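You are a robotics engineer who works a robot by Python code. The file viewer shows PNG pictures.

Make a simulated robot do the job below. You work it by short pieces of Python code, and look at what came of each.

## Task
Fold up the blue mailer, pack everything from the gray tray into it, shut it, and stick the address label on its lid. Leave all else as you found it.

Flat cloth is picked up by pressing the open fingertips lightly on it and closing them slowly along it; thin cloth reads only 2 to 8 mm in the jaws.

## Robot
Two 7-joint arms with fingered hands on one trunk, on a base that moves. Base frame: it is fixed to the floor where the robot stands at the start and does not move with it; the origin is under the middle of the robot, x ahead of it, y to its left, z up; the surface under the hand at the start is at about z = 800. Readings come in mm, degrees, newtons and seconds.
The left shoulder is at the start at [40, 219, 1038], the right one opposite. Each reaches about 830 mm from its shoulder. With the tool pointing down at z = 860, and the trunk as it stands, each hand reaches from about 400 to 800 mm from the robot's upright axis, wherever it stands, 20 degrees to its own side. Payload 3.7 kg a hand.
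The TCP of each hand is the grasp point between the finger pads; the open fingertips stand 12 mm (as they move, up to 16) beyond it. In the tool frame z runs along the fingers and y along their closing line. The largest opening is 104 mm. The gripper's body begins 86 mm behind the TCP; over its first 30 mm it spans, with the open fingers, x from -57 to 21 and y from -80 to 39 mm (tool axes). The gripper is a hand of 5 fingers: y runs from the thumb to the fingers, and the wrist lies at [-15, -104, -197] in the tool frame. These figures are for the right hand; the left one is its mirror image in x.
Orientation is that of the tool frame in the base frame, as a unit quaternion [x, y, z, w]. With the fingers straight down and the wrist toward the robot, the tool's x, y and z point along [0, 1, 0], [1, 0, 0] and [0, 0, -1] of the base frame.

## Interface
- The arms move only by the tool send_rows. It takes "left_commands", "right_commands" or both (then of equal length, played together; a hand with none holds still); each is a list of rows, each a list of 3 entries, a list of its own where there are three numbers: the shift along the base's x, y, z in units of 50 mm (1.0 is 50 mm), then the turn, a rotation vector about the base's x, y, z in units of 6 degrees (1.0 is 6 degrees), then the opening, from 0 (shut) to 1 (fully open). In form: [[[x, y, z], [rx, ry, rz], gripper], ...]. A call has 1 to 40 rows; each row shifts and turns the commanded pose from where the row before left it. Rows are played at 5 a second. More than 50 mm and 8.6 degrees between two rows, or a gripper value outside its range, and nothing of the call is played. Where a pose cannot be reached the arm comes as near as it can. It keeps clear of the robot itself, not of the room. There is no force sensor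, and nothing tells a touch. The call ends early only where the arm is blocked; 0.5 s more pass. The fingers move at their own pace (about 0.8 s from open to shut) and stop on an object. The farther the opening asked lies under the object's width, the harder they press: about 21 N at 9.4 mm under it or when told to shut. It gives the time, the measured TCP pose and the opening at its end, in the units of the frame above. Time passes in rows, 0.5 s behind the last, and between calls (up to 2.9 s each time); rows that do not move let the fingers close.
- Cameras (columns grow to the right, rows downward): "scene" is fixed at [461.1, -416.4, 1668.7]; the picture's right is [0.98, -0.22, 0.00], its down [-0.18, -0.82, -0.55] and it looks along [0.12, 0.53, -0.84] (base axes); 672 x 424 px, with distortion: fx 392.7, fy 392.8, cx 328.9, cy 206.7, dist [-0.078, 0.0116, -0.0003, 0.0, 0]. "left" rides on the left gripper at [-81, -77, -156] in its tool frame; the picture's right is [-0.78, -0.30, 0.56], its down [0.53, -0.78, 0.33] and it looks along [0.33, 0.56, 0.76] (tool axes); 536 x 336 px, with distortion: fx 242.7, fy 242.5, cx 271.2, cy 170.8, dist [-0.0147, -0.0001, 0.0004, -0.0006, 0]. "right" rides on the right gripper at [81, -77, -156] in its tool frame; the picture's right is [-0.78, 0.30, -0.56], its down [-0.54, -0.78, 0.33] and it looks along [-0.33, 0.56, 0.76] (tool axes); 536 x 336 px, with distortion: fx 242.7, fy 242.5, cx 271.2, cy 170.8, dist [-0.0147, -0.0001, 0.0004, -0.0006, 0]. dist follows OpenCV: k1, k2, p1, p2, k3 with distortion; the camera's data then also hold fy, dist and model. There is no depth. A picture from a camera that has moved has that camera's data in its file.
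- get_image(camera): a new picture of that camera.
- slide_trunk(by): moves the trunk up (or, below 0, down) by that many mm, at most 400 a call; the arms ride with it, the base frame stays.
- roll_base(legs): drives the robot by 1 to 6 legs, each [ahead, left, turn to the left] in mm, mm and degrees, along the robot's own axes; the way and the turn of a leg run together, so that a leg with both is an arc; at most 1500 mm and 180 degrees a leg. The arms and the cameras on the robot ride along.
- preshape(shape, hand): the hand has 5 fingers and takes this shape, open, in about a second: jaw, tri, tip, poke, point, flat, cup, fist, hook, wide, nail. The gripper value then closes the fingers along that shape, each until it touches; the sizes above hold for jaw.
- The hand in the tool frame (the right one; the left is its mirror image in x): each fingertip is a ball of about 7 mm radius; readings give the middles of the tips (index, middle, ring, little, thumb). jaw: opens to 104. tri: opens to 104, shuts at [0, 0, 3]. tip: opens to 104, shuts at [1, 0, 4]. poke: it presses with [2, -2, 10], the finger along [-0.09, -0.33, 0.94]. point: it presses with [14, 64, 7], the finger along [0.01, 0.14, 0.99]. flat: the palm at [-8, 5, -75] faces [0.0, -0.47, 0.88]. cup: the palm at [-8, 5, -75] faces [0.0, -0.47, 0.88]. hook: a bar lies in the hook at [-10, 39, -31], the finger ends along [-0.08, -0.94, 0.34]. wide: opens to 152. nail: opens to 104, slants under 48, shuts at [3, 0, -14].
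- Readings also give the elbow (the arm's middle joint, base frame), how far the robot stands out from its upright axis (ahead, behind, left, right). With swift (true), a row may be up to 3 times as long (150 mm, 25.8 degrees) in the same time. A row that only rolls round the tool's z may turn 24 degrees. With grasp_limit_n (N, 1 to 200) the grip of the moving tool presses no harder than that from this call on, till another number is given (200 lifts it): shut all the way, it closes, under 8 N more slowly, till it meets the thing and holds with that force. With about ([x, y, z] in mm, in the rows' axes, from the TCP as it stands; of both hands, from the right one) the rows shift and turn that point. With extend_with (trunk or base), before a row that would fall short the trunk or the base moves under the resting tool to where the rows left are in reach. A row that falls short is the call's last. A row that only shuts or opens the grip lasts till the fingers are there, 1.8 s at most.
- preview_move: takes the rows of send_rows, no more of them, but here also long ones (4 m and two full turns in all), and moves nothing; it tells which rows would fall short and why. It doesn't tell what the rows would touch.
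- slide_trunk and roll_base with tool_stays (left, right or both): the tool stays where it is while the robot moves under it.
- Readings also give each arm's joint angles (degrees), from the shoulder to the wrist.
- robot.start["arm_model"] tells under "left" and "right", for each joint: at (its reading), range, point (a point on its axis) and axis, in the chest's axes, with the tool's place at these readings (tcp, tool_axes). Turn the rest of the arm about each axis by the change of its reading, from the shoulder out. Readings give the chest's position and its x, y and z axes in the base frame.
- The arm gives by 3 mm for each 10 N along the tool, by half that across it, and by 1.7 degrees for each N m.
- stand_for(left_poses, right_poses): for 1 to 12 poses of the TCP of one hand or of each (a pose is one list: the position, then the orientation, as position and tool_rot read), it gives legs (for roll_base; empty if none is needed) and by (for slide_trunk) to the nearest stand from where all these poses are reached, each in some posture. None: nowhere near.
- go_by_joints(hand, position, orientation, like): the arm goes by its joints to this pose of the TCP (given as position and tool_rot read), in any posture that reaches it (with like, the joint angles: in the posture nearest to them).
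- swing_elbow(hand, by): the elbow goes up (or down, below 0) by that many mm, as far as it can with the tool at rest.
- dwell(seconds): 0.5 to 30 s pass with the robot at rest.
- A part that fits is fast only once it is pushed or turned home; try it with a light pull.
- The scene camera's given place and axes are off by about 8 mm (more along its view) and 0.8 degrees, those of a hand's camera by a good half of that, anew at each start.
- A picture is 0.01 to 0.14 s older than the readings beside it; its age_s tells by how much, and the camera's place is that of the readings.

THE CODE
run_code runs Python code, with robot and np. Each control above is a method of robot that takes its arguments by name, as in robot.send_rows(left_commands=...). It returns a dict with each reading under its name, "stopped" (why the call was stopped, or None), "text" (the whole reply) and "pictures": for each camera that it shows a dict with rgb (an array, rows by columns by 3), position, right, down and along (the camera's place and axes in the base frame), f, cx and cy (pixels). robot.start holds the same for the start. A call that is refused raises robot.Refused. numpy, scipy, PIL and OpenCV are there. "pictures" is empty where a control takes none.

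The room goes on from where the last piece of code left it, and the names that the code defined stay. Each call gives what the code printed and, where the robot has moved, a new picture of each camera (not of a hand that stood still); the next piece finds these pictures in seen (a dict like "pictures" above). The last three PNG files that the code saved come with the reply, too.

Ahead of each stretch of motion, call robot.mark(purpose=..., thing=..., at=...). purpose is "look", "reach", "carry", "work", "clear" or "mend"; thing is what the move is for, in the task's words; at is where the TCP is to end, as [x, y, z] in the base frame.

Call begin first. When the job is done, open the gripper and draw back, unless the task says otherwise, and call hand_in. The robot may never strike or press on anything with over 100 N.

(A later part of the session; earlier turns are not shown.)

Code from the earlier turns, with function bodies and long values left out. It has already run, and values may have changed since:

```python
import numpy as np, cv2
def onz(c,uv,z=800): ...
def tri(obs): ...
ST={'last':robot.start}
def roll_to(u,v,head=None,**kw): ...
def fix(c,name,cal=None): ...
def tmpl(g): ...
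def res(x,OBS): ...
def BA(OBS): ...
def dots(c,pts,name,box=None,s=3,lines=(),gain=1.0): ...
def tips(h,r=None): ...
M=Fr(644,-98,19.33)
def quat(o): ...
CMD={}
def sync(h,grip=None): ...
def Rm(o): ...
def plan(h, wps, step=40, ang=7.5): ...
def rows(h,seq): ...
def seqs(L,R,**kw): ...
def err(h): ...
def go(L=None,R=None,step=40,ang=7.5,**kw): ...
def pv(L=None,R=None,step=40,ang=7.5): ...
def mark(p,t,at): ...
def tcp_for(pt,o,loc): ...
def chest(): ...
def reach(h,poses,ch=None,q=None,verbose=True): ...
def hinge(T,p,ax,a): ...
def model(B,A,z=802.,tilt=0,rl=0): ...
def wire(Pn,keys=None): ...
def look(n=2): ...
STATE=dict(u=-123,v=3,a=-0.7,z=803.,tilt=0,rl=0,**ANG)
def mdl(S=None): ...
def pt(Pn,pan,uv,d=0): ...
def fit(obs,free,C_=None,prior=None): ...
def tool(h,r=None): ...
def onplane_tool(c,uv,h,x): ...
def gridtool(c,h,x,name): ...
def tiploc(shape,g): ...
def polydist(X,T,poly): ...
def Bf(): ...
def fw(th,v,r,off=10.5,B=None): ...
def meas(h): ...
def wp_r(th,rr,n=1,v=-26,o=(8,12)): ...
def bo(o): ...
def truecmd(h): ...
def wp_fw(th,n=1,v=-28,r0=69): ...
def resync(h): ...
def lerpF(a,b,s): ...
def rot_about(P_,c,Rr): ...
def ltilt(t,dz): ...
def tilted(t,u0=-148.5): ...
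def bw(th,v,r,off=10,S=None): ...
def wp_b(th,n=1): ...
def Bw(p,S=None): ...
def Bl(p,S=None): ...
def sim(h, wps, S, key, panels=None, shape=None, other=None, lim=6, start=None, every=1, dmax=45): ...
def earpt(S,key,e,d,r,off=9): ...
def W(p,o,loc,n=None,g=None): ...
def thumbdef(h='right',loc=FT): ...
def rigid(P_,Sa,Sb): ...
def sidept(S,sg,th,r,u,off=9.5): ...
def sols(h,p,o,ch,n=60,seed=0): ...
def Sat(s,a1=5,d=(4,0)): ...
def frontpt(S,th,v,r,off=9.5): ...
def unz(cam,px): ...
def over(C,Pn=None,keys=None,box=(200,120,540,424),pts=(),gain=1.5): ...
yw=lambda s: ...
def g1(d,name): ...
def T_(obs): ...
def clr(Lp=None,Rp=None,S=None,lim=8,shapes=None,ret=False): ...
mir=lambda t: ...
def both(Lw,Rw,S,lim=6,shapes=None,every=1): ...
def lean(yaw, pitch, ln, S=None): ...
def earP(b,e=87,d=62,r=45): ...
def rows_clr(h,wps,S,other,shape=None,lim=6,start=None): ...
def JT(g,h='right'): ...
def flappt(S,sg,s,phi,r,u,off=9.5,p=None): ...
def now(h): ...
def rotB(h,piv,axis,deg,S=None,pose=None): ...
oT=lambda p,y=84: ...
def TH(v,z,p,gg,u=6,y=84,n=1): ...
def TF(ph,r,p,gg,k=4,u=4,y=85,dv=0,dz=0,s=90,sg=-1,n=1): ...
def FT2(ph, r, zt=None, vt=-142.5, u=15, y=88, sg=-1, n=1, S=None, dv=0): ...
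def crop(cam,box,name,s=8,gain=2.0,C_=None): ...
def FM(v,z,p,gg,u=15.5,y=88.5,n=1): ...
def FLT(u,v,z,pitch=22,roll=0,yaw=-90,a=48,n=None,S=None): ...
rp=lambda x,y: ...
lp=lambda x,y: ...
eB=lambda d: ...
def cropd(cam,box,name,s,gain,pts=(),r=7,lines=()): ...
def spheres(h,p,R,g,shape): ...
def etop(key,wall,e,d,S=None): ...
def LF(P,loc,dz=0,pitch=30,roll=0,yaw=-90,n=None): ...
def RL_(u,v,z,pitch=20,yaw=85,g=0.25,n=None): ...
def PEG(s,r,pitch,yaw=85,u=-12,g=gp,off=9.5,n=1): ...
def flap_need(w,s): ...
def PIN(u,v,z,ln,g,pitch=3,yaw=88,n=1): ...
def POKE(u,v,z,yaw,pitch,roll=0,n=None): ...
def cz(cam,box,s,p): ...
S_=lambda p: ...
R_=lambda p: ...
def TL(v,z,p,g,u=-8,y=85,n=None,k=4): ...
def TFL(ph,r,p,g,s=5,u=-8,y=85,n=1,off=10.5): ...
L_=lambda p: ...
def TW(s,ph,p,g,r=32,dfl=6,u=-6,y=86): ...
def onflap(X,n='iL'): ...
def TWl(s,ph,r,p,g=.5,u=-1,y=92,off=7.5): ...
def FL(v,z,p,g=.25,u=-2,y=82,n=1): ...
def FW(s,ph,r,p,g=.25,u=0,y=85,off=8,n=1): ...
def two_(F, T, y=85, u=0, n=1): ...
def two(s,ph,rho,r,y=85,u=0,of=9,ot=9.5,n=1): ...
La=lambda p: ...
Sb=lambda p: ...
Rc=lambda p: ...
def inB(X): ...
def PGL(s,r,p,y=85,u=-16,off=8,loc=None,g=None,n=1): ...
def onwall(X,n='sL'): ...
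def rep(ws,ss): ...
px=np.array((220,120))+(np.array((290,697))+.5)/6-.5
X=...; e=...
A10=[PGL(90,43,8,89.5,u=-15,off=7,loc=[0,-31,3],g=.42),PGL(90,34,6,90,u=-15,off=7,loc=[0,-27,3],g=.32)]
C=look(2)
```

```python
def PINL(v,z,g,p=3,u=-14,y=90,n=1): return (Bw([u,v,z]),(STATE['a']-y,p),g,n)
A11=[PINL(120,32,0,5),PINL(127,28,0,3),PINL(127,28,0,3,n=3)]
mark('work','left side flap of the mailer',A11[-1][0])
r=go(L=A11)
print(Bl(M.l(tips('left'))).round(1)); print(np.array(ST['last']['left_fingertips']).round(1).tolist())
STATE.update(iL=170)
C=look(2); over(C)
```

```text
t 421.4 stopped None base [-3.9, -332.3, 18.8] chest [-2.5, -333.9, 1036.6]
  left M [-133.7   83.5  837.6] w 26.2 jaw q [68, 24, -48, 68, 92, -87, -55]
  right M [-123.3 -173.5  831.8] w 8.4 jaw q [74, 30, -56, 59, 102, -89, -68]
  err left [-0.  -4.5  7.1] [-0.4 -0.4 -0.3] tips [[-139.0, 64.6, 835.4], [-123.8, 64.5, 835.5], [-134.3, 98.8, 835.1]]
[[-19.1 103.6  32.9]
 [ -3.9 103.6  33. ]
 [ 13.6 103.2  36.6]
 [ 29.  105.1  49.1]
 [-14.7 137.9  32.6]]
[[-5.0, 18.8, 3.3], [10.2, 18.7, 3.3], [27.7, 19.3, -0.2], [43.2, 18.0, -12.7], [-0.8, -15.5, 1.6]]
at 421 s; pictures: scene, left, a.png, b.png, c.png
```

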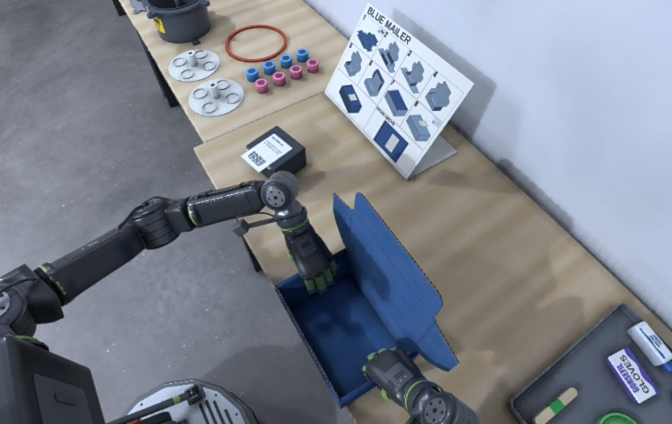

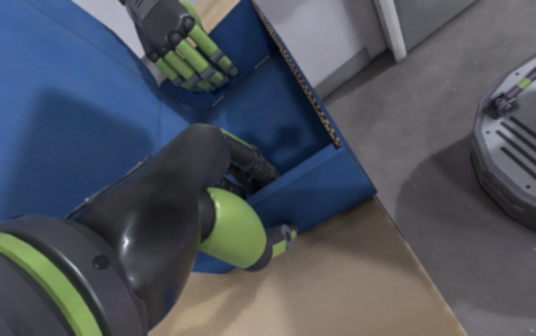

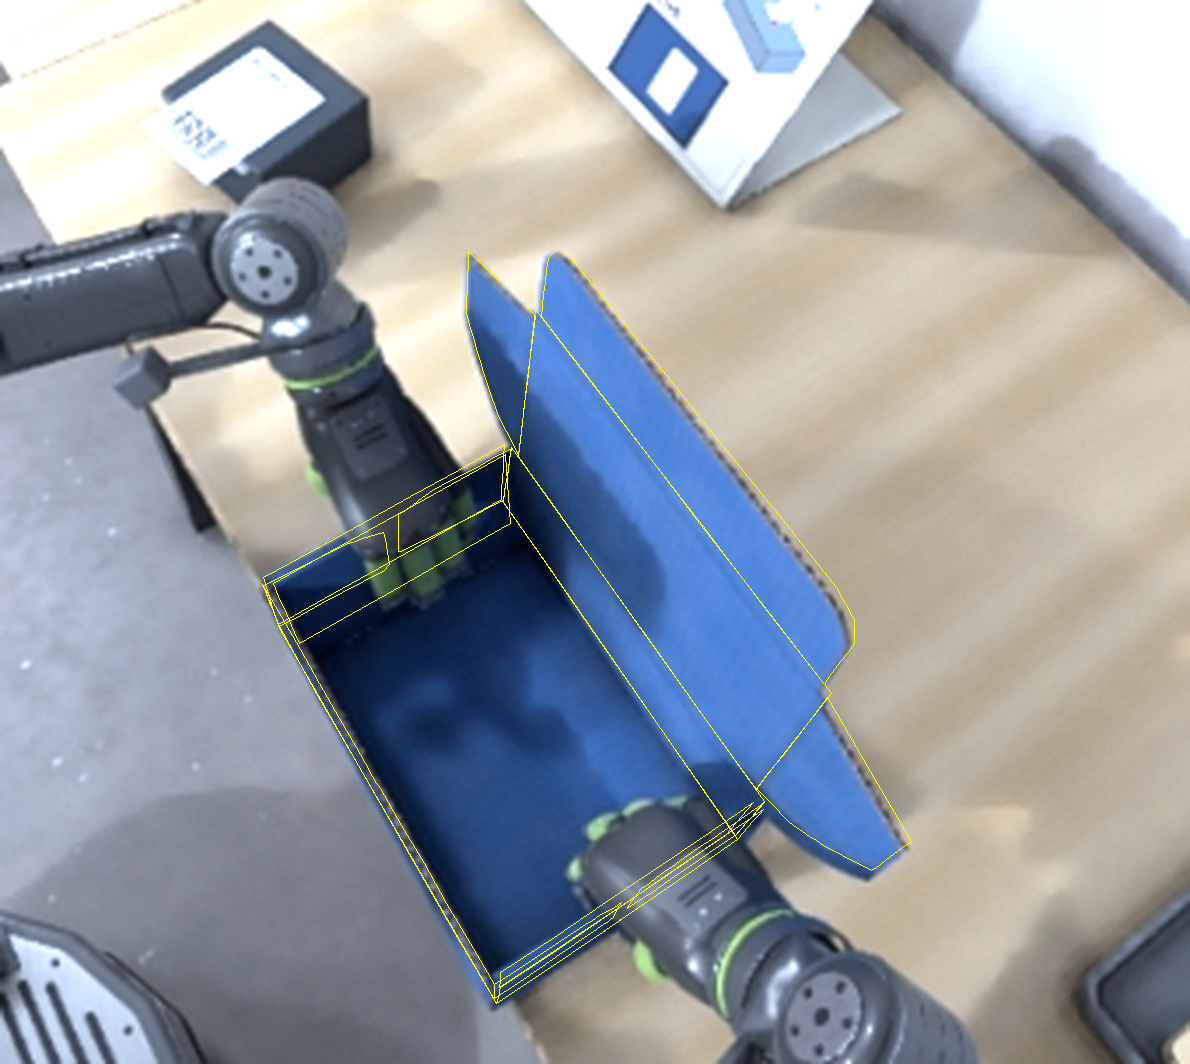

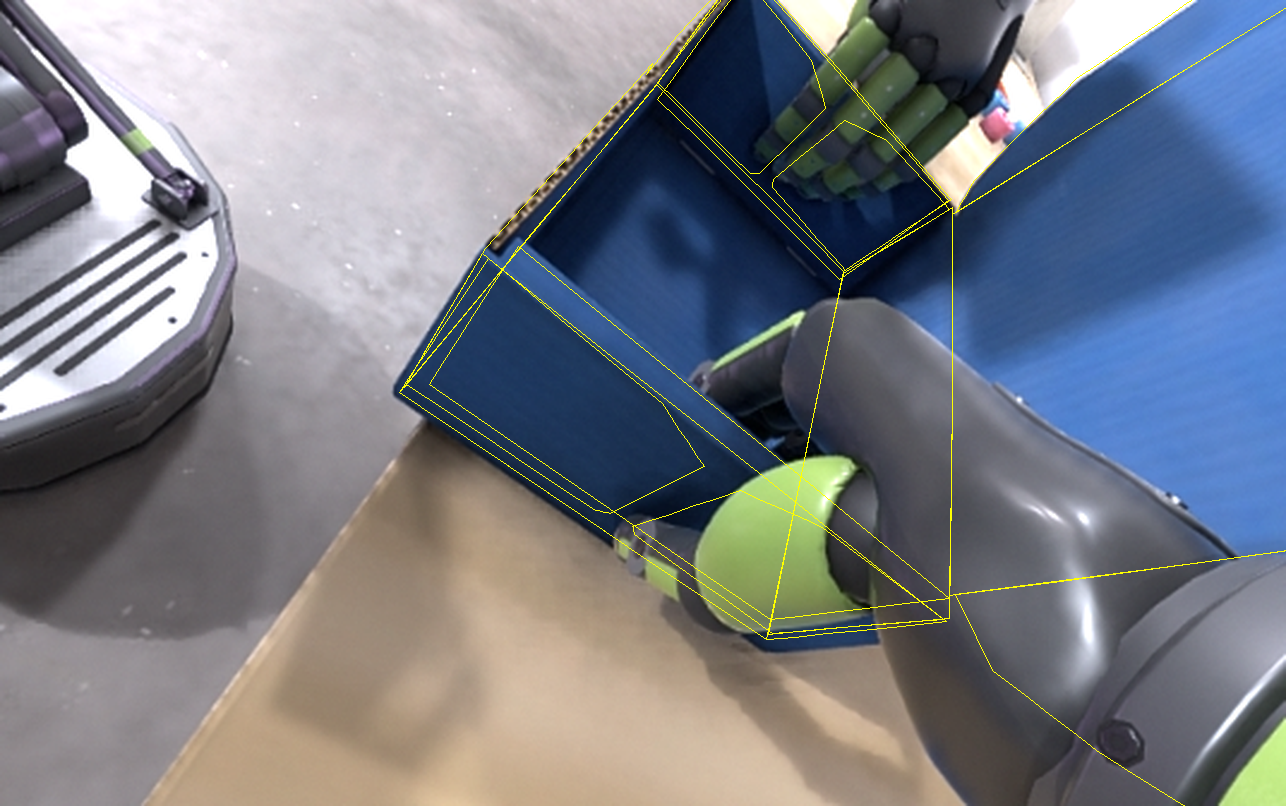

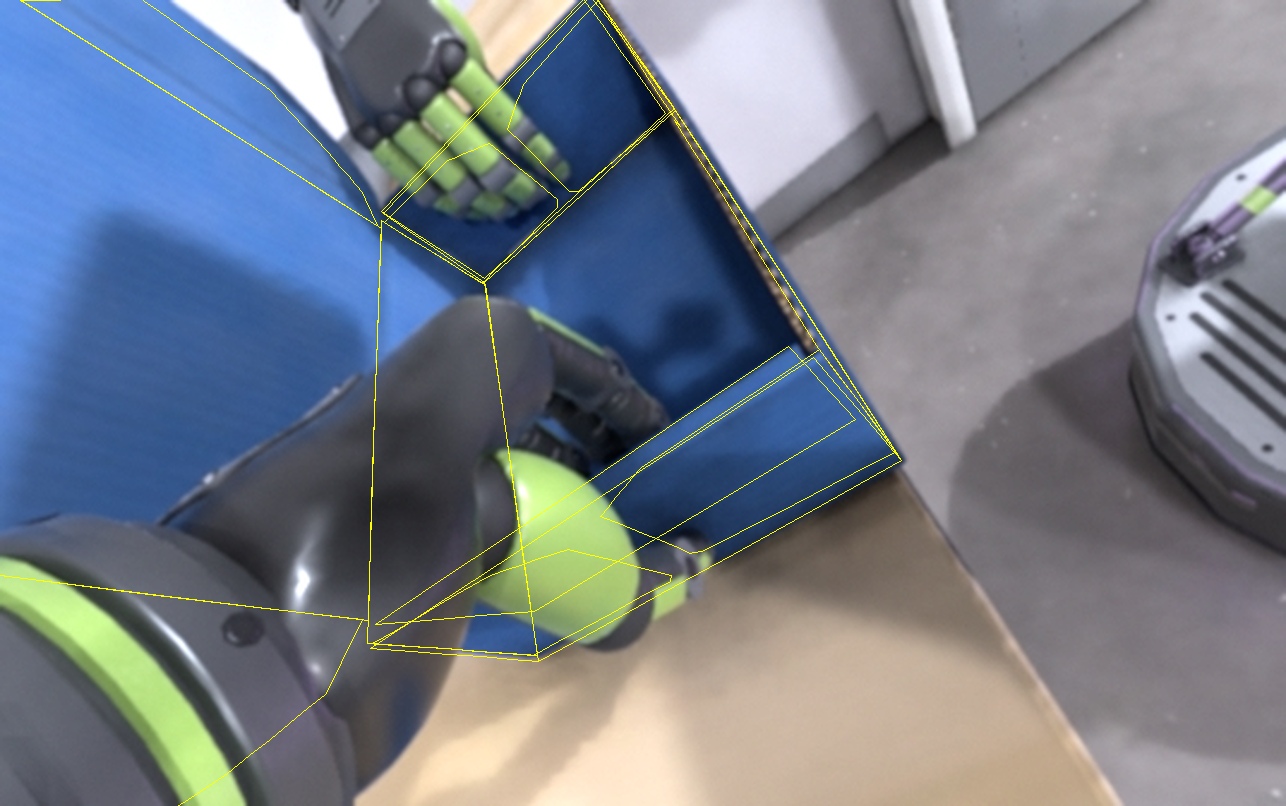

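```python
C=look(5)
crop('scene',(280,265,365,325),'b.png',13,3.2)
crop('right',(260,30,370,130),'c.png',10,4)
crop('left',(270,120,390,200),'a.png',10,2.2)
```

```text
at 421 s; pictures: b.png, c.png, a.png
```

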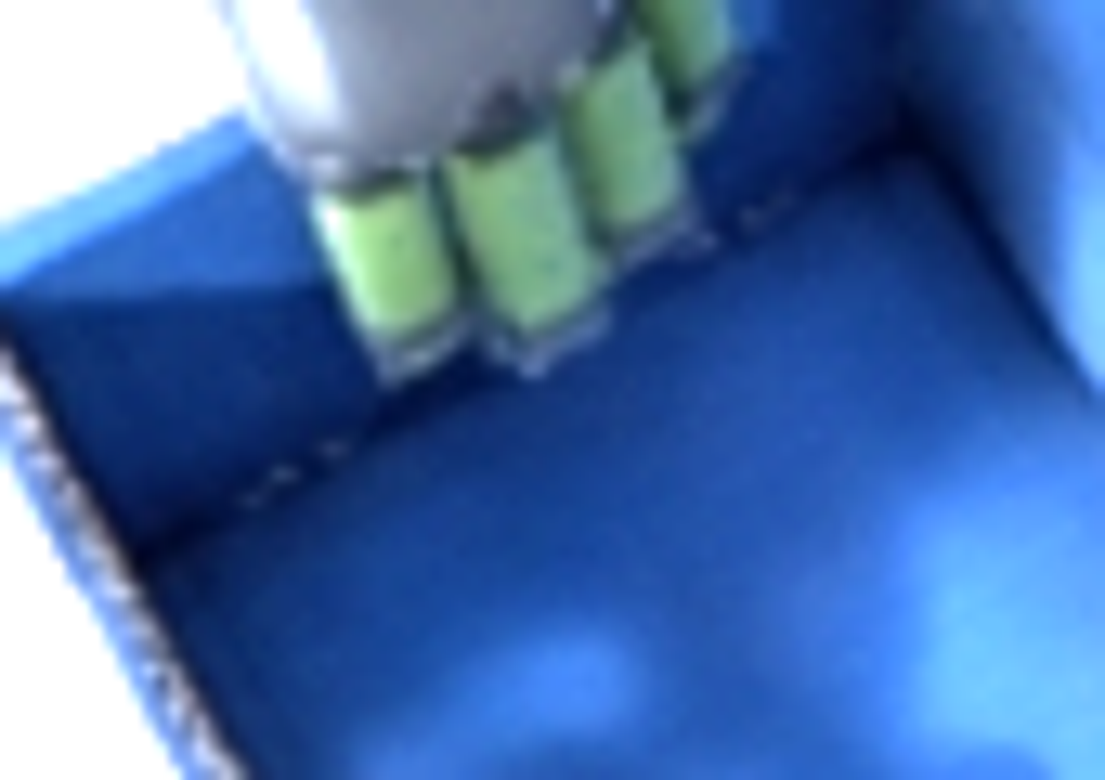

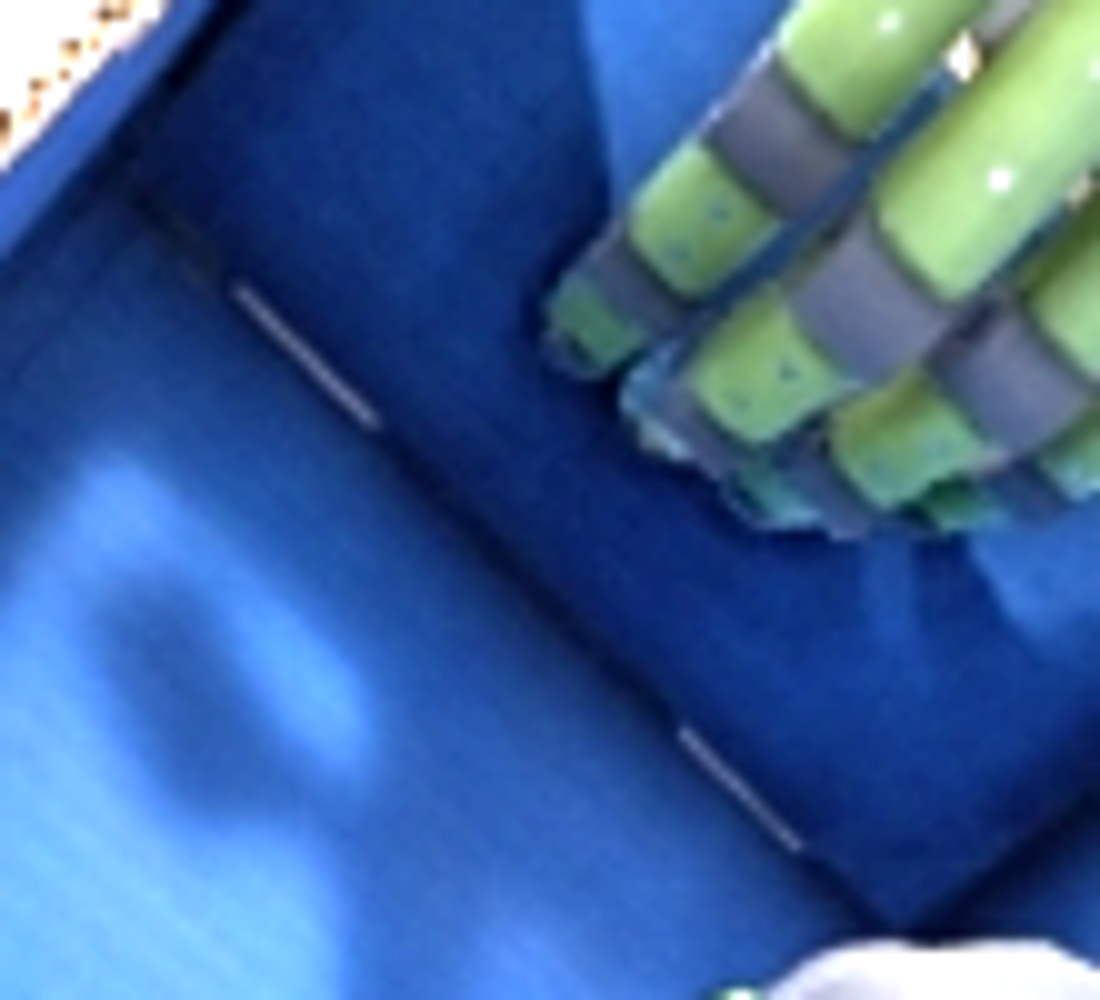

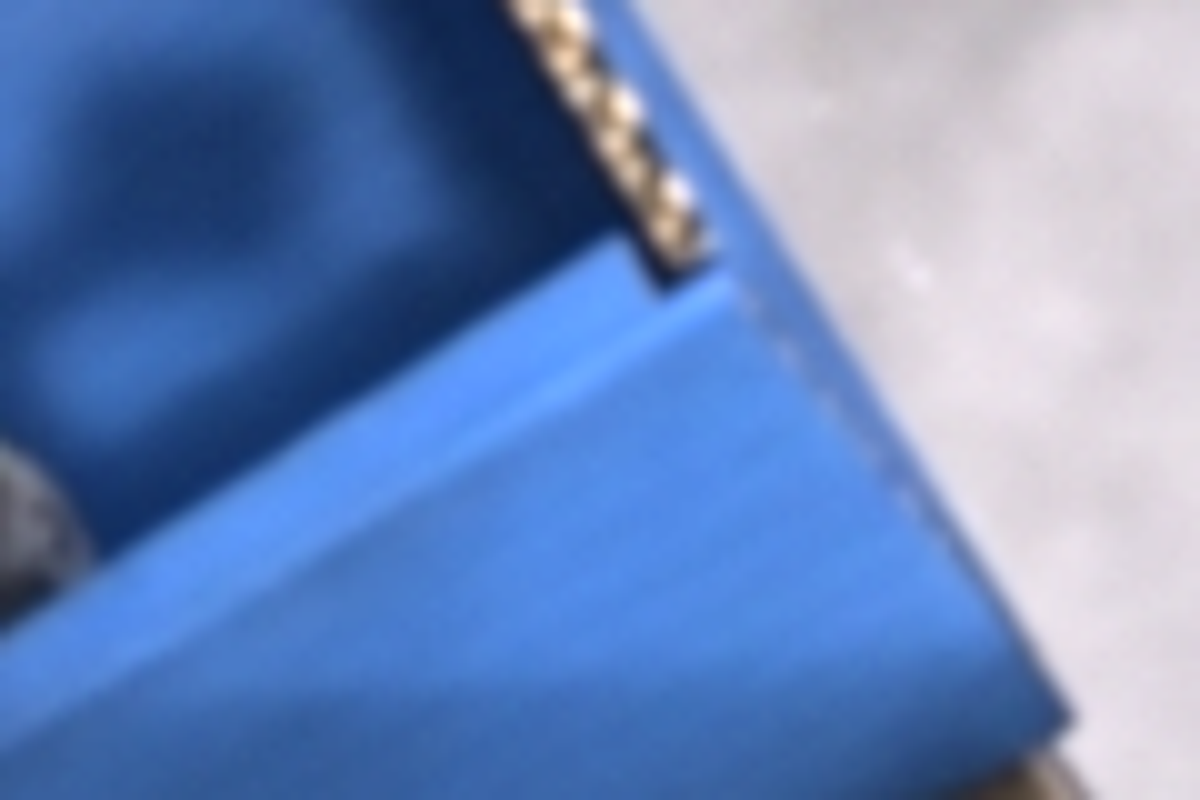

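```python
for pa,pb in [((240,288),(245,503)),((378,425),(350,443)),((683,730),(700,243)),((800,848),(795,198))]:
    a_=np.array((260,30))+(np.array(pa)+.5)/10-.5; b_=np.array((280,265))+(np.array(pb)+.5)/13-.5
    X,e=tri([(C['right'],a_),(C['scene'],b_)]); print('tab',Bl(M.l(X)).round(1),e,Bl(M.l(onz(C['right'],a_,804))).round(1),Bl(M.l(onz(C['scene'],b_,804))).round(1))
print('right tips B',Bl(M.l(tips('right'))).round(1)); print(err('right'))
```

```text
tab [-54.8  96.5   2.9] [array([0.3, 0.2]), array([-0.2,  0.1])] [-55.1  98.9   1.5] [-54.2  97.    1.5]
tab [-31.1  96.5   2.5] [array([-1.3, -1.1]), array([ 1. , -0.5])] [-28.4  98.5   1.5] [-33.4  97.    1.5]
tab [36.5 97.   1.6] [array([0.6, 0.6]), array([-0.5,  0.2])] [35.2 97.1  1.5] [37.7 96.7  1.5]
tab [58.2 94.   3. ] [array([-0.9, -1. ]), array([ 0.9, -0.2])] [61.4 96.4  1.5] [56.6 95.1  1.5]
right tips B [[  -9.1 -122.9   27.6]
 [   9.6 -123.1   28. ]
 [  24.5 -121.7   31. ]
 [  39.9 -119.6   43.2]
 [  -0.6 -140.7   27.4]]
(array([-1. , -1.8, -0.7]), array([ 0. , -0.1,  0. ]))
at 421 s; pictures: none, as the robot has not moved
```

```python
A12=[PINL(125,33,0,6),PINL(125,37,0,9),PINL(125,37,0,9,n=2)]
mark('work','left side flap of the mailer',A12[-1][0])
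r=go(L=A12)
print(Bl(M.l(tips('left'))).round(1)); print(np.array(ST['last']['left_fingertips']).round(1).tolist())
C=look(3)
crop('scene',(260,245,380,345),'b.png',10,3.0)
crop('right',(260,0,410,130),'c.png',8,4)
crop('left',(230,100,400,260),'a.png',7,2.2)
```

```text
t 422.3 stopped None base [-3.9, -332.0, 18.8] chest [-1.9, -332.0, 1036.3]
  left M [-132.3   86.2  838.7] w 23.8 jaw q [66, 25, -45, 67, 95, -86, -57]
  right M [-122.3 -170.5  832.2] w 8.4 jaw q [74, 30, -56, 60, 102, -89, -68]
  err left [ 1.4  0.2 -0.8] [ 0.7  0.2 -0. ] tips [[-137.3, 68.9, 837.9], [-122.5, 67.5, 838.0], [-132.3, 100.1, 835.8]]
[[-17.4 108.   35.4]
 [ -2.6 106.7  35.5]
 [ 15.  107.2  38.6]
 [ 30.6 109.3  51.2]
 [-12.7 139.2  33.3]]
[[-4.8, 17.0, 3.3], [10.0, 18.3, 3.4], [27.6, 18.2, 0.1], [43.2, 18.0, -12.7], [-0.1, -14.2, 0.9]]
at 422 s; pictures: scene, left, b.png, c.png, a.png
```

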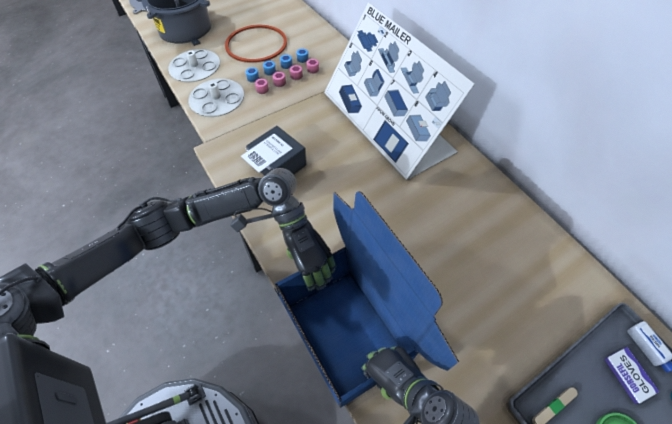

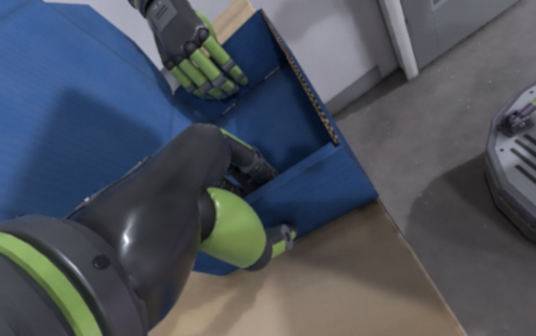

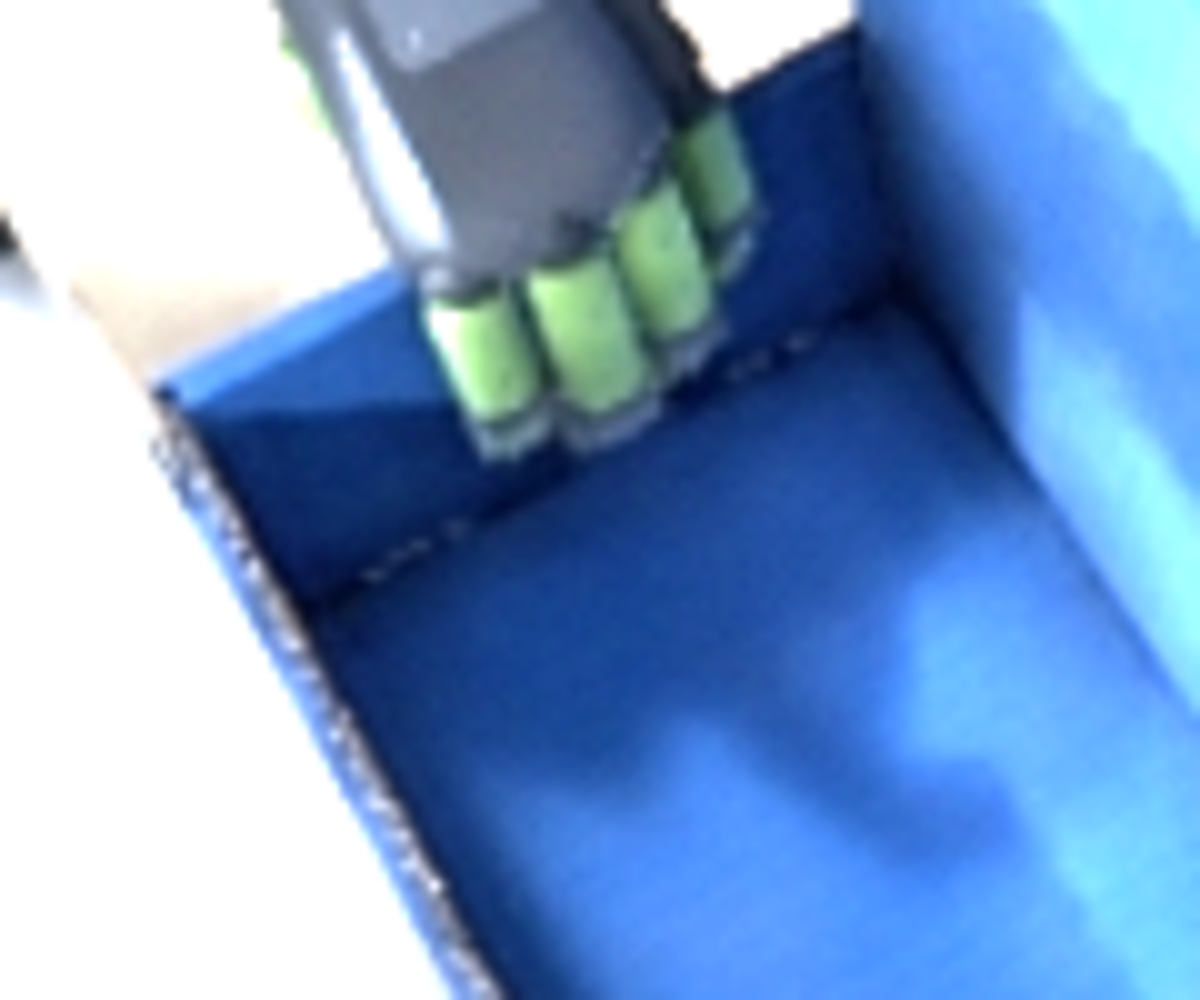

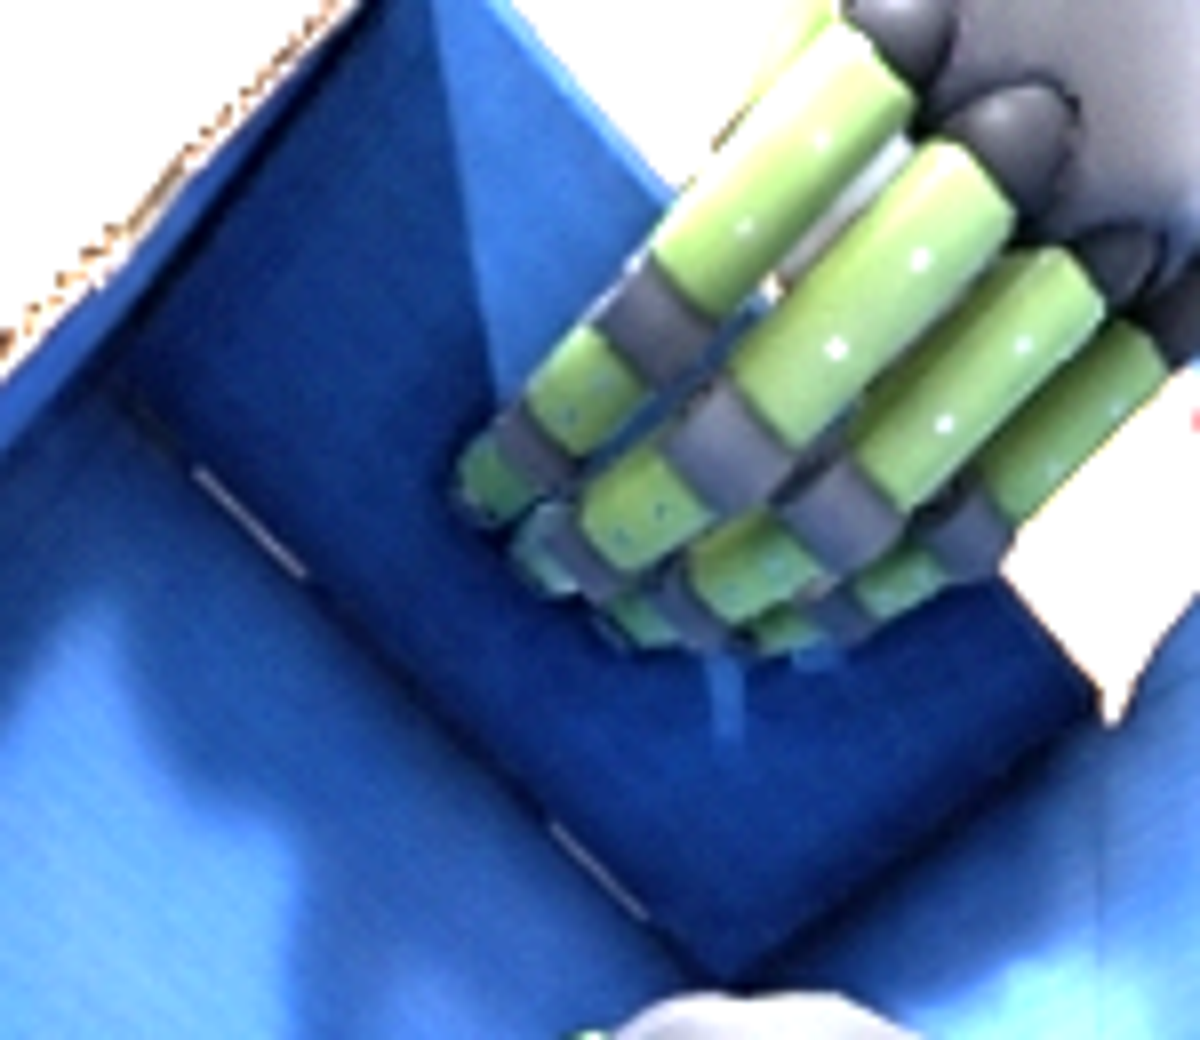

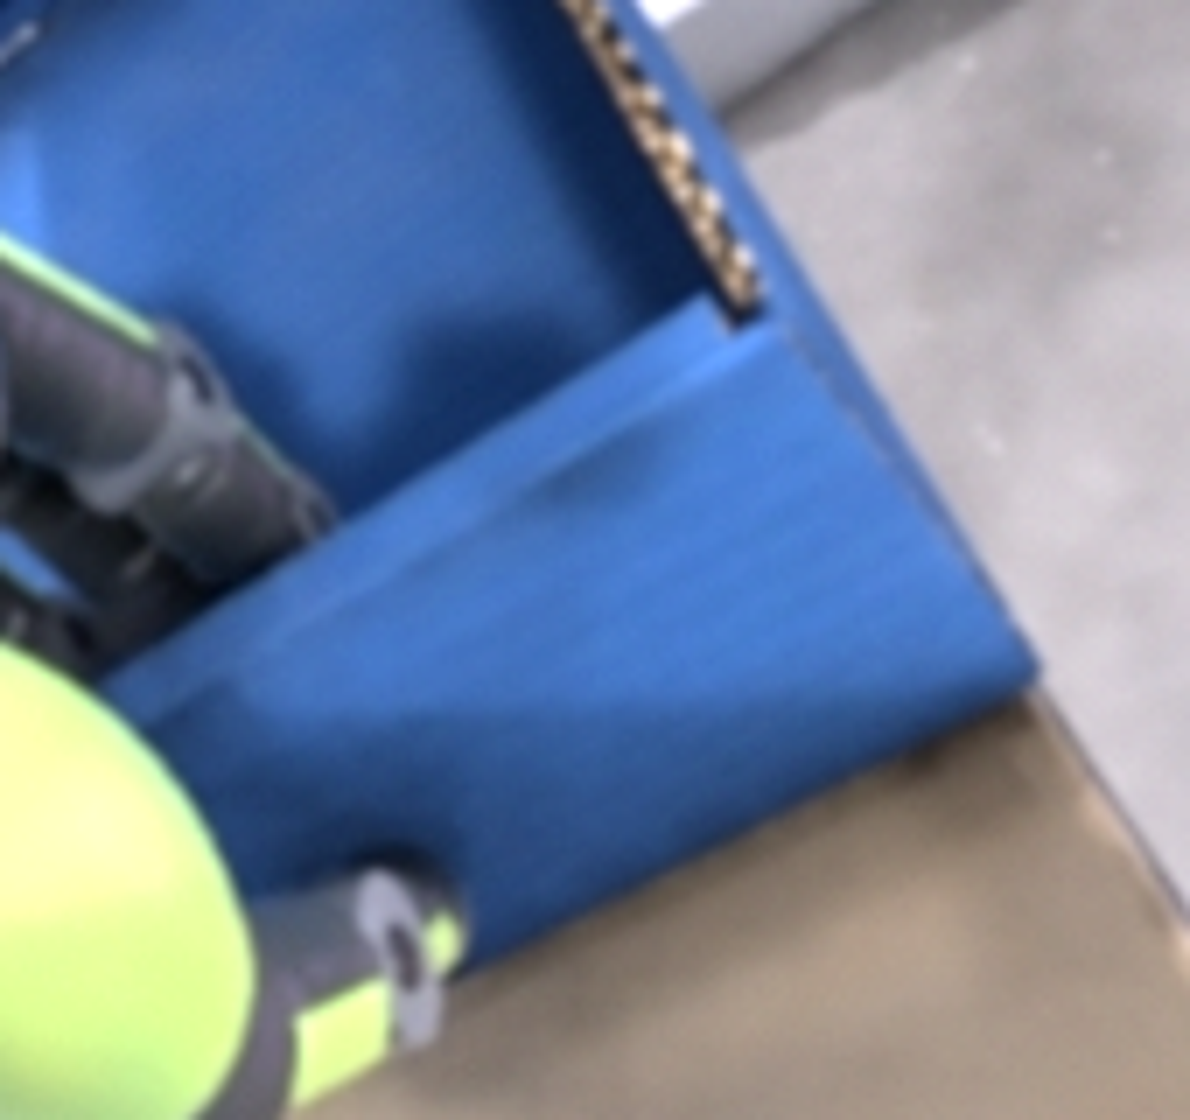

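```python
A13=[PINL(127,36.5,0,8),PINL(127,36.5,0,8,n=3)]
r=go(L=A13,grasp_limit_n=100)
print(Bl(M.l(tips('left'))).round(1)); print(np.array(ST['last']['left_fingertips']).round(1).tolist())
C=look(3)
crop('scene',(260,245,380,345),'b.png',10,3.0)
crop('right',(260,0,410,130),'c.png',8,4)
crop('left',(230,100,400,260),'a.png',7,2.2)
```

```text
t 423.2 stopped None base [-3.9, -332.2, 18.8] chest [-2.0, -332.3, 1036.3]
  left M [-132.2   86.4  838.7] w 23.1 jaw q [67, 25, -46, 67, 94, -86, -57]
  right M [-122.8 -170.7  831.8] w 8.5 jaw q [74, 30, -56, 60, 102, -89, -68]
  err left [ 1.5 -1.5 -0.3] [ 0.1  0.  -0.3] tips [[-137.3, 69.2, 837.8], [-122.5, 67.7, 837.8], [-132.2, 100.4, 835.9]]
[[-17.4 108.3  35.3]
 [ -2.6 106.9  35.3]
 [ 15.  107.4  38.6]
 [ 30.6 109.3  51.2]
 [-12.6 139.5  33.4]]
[[-4.8, 17.0, 3.3], [10.0, 18.3, 3.4], [27.6, 18.2, 0.1], [43.2, 18.0, -12.7], [-0.1, -14.2, 0.9]]
at 423 s; pictures: scene, b.png, c.png, a.png
```

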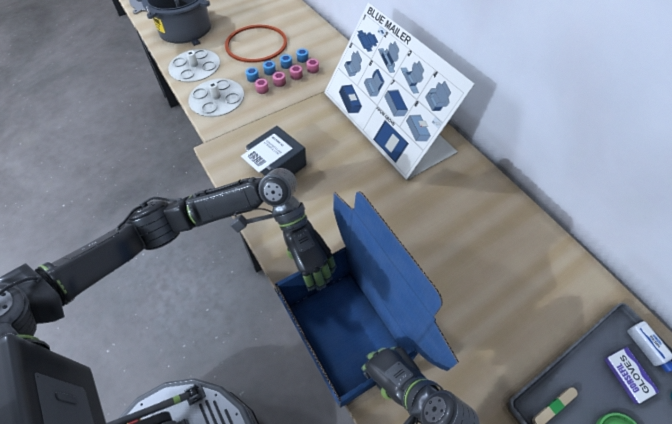

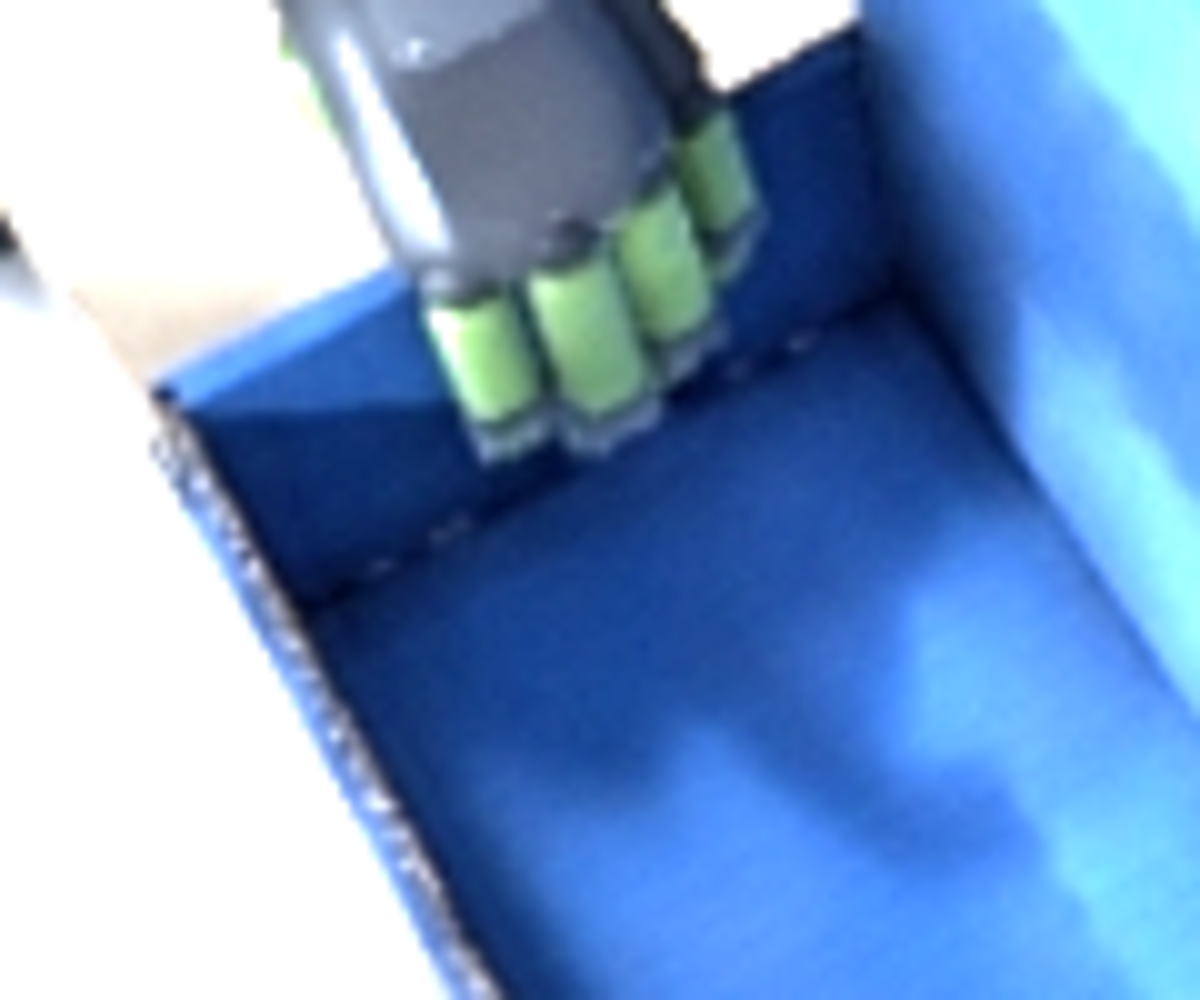

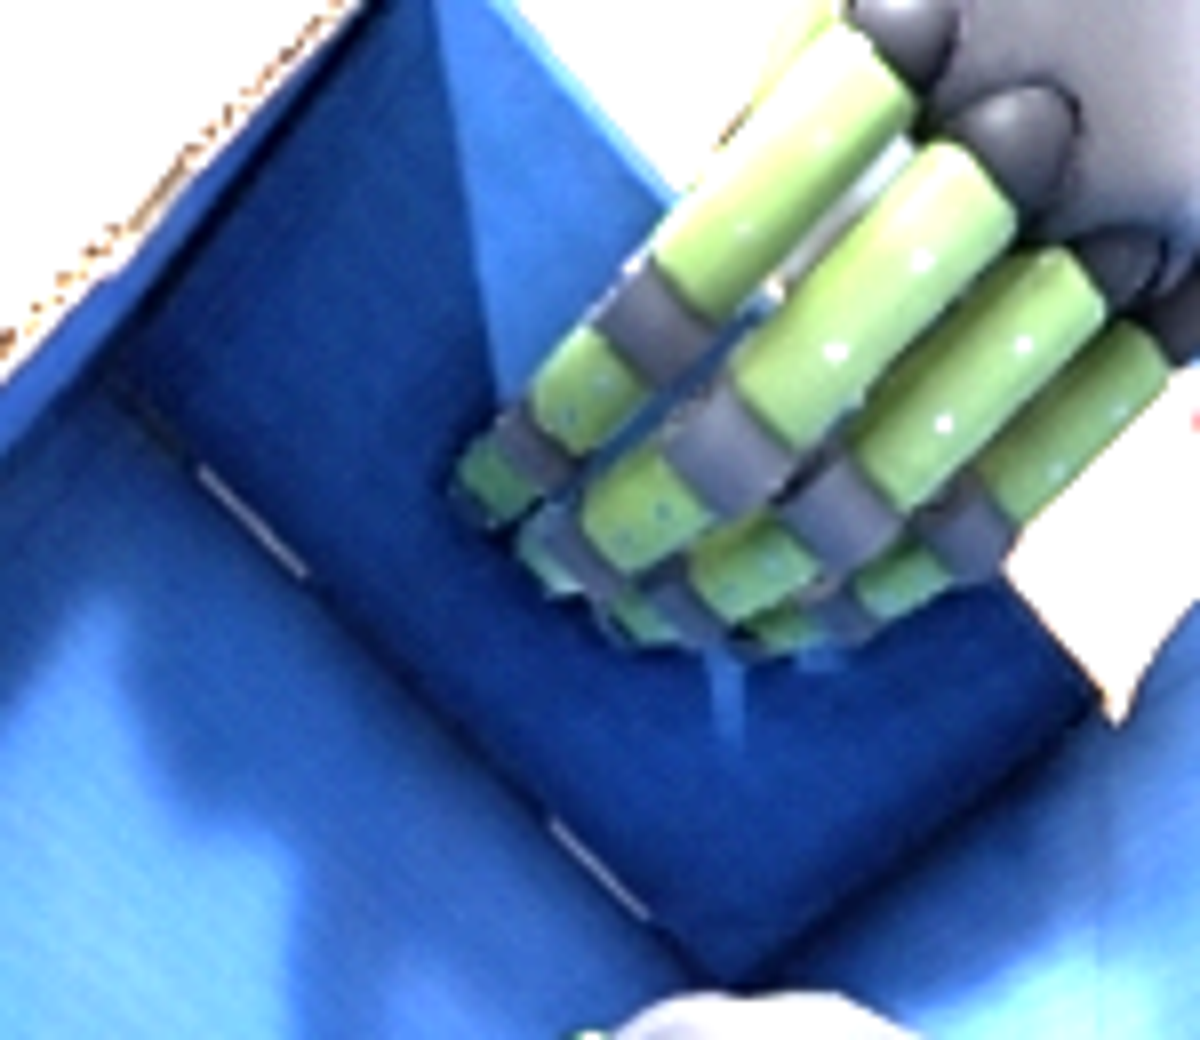

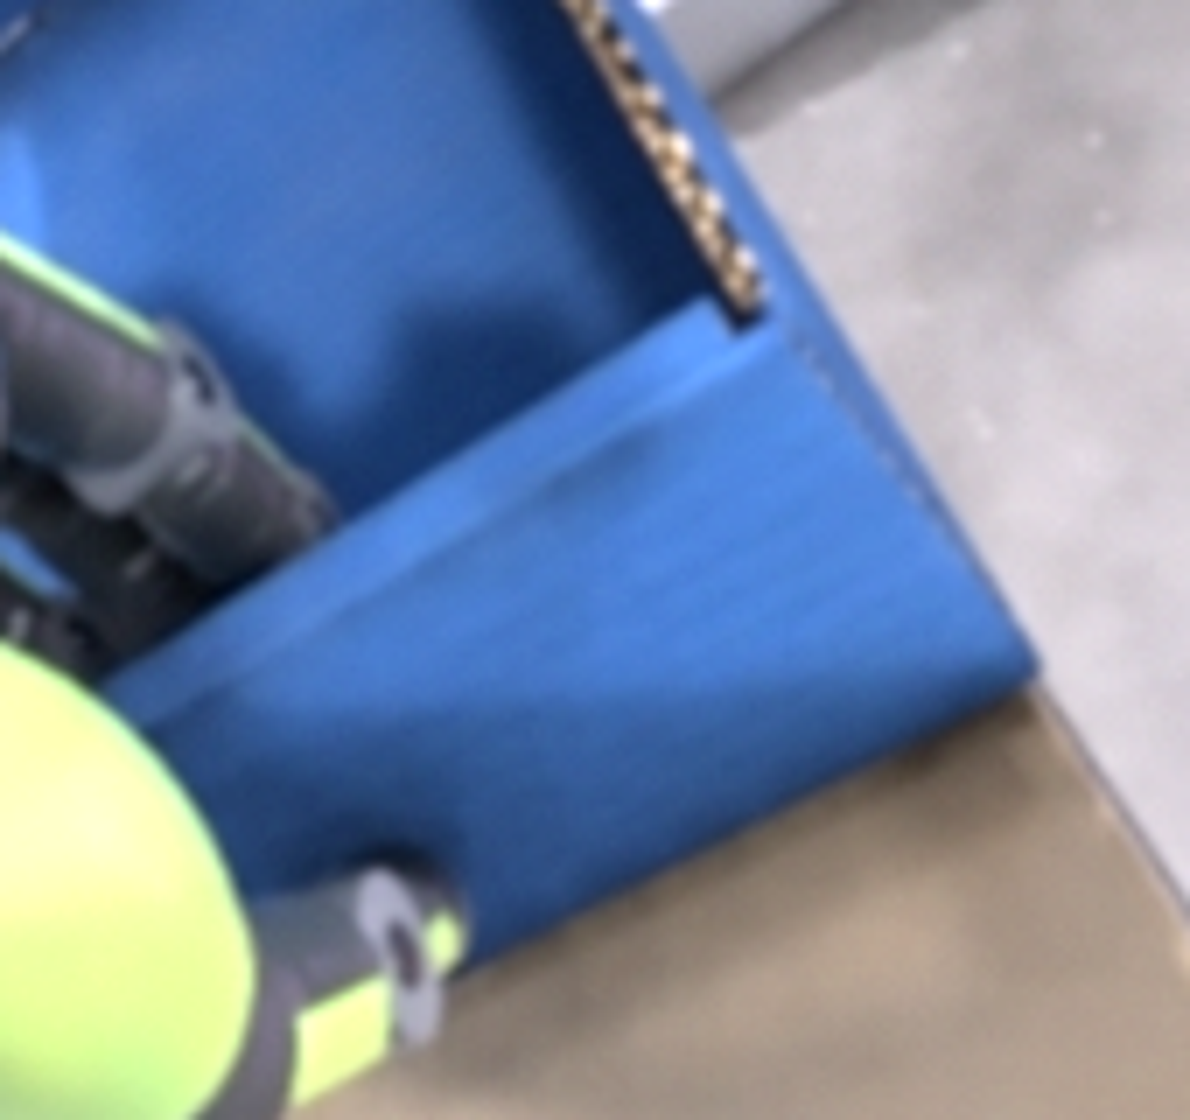

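```python
A14=[PINL(127.5,37.5,0,14),PINL(128,38.3,0,20),PINL(128,38.3,0,20,n=2)]
r=go(L=A14,grasp_limit_n=200)
print(Bl(M.l(tips('left'))).round(1)); print(np.array(ST['last']['left_fingertips']).round(1).tolist())
C=look(3)
crop('scene',(260,245,380,345),'b.png',10,3.0)
crop('right',(260,0,410,130),'c.png',8,4)
crop('left',(230,100,400,260),'a.png',7,2.2)
```

```text
t 424.3 stopped None base [-3.9, -332.2, 18.8] chest [-2.0, -332.1, 1036.3]
  left M [-132.9   87.4  839.5] w 23.4 jaw q [61, 26, -39, 66, 101, -84, -63]
  right M [-122.7 -170.3  832.2] w 8.6 jaw q [74, 30, -56, 60, 102, -89, -68]
  err left [ 0.8 -1.5 -1.3] [ 0.5  0.1 -0.3] tips [[-139.5, 70.6, 842.5], [-122.6, 69.6, 843.3], [-132.9, 99.8, 834.6]]
[[-19.6 109.7  40. ]
 [ -2.7 108.8  40.8]
 [ 14.4 109.2  42.9]
 [ 30.  113.5  54.9]
 [-13.3 138.9  32.1]]
[[-6.4, 16.9, 2.8], [10.5, 17.9, 2.3], [27.6, 18.2, 0.1], [43.2, 18.0, -12.7], [-0.2, -13.3, 0.5]]
at 424 s; pictures: scene, left, b.png, c.png, a.png
```

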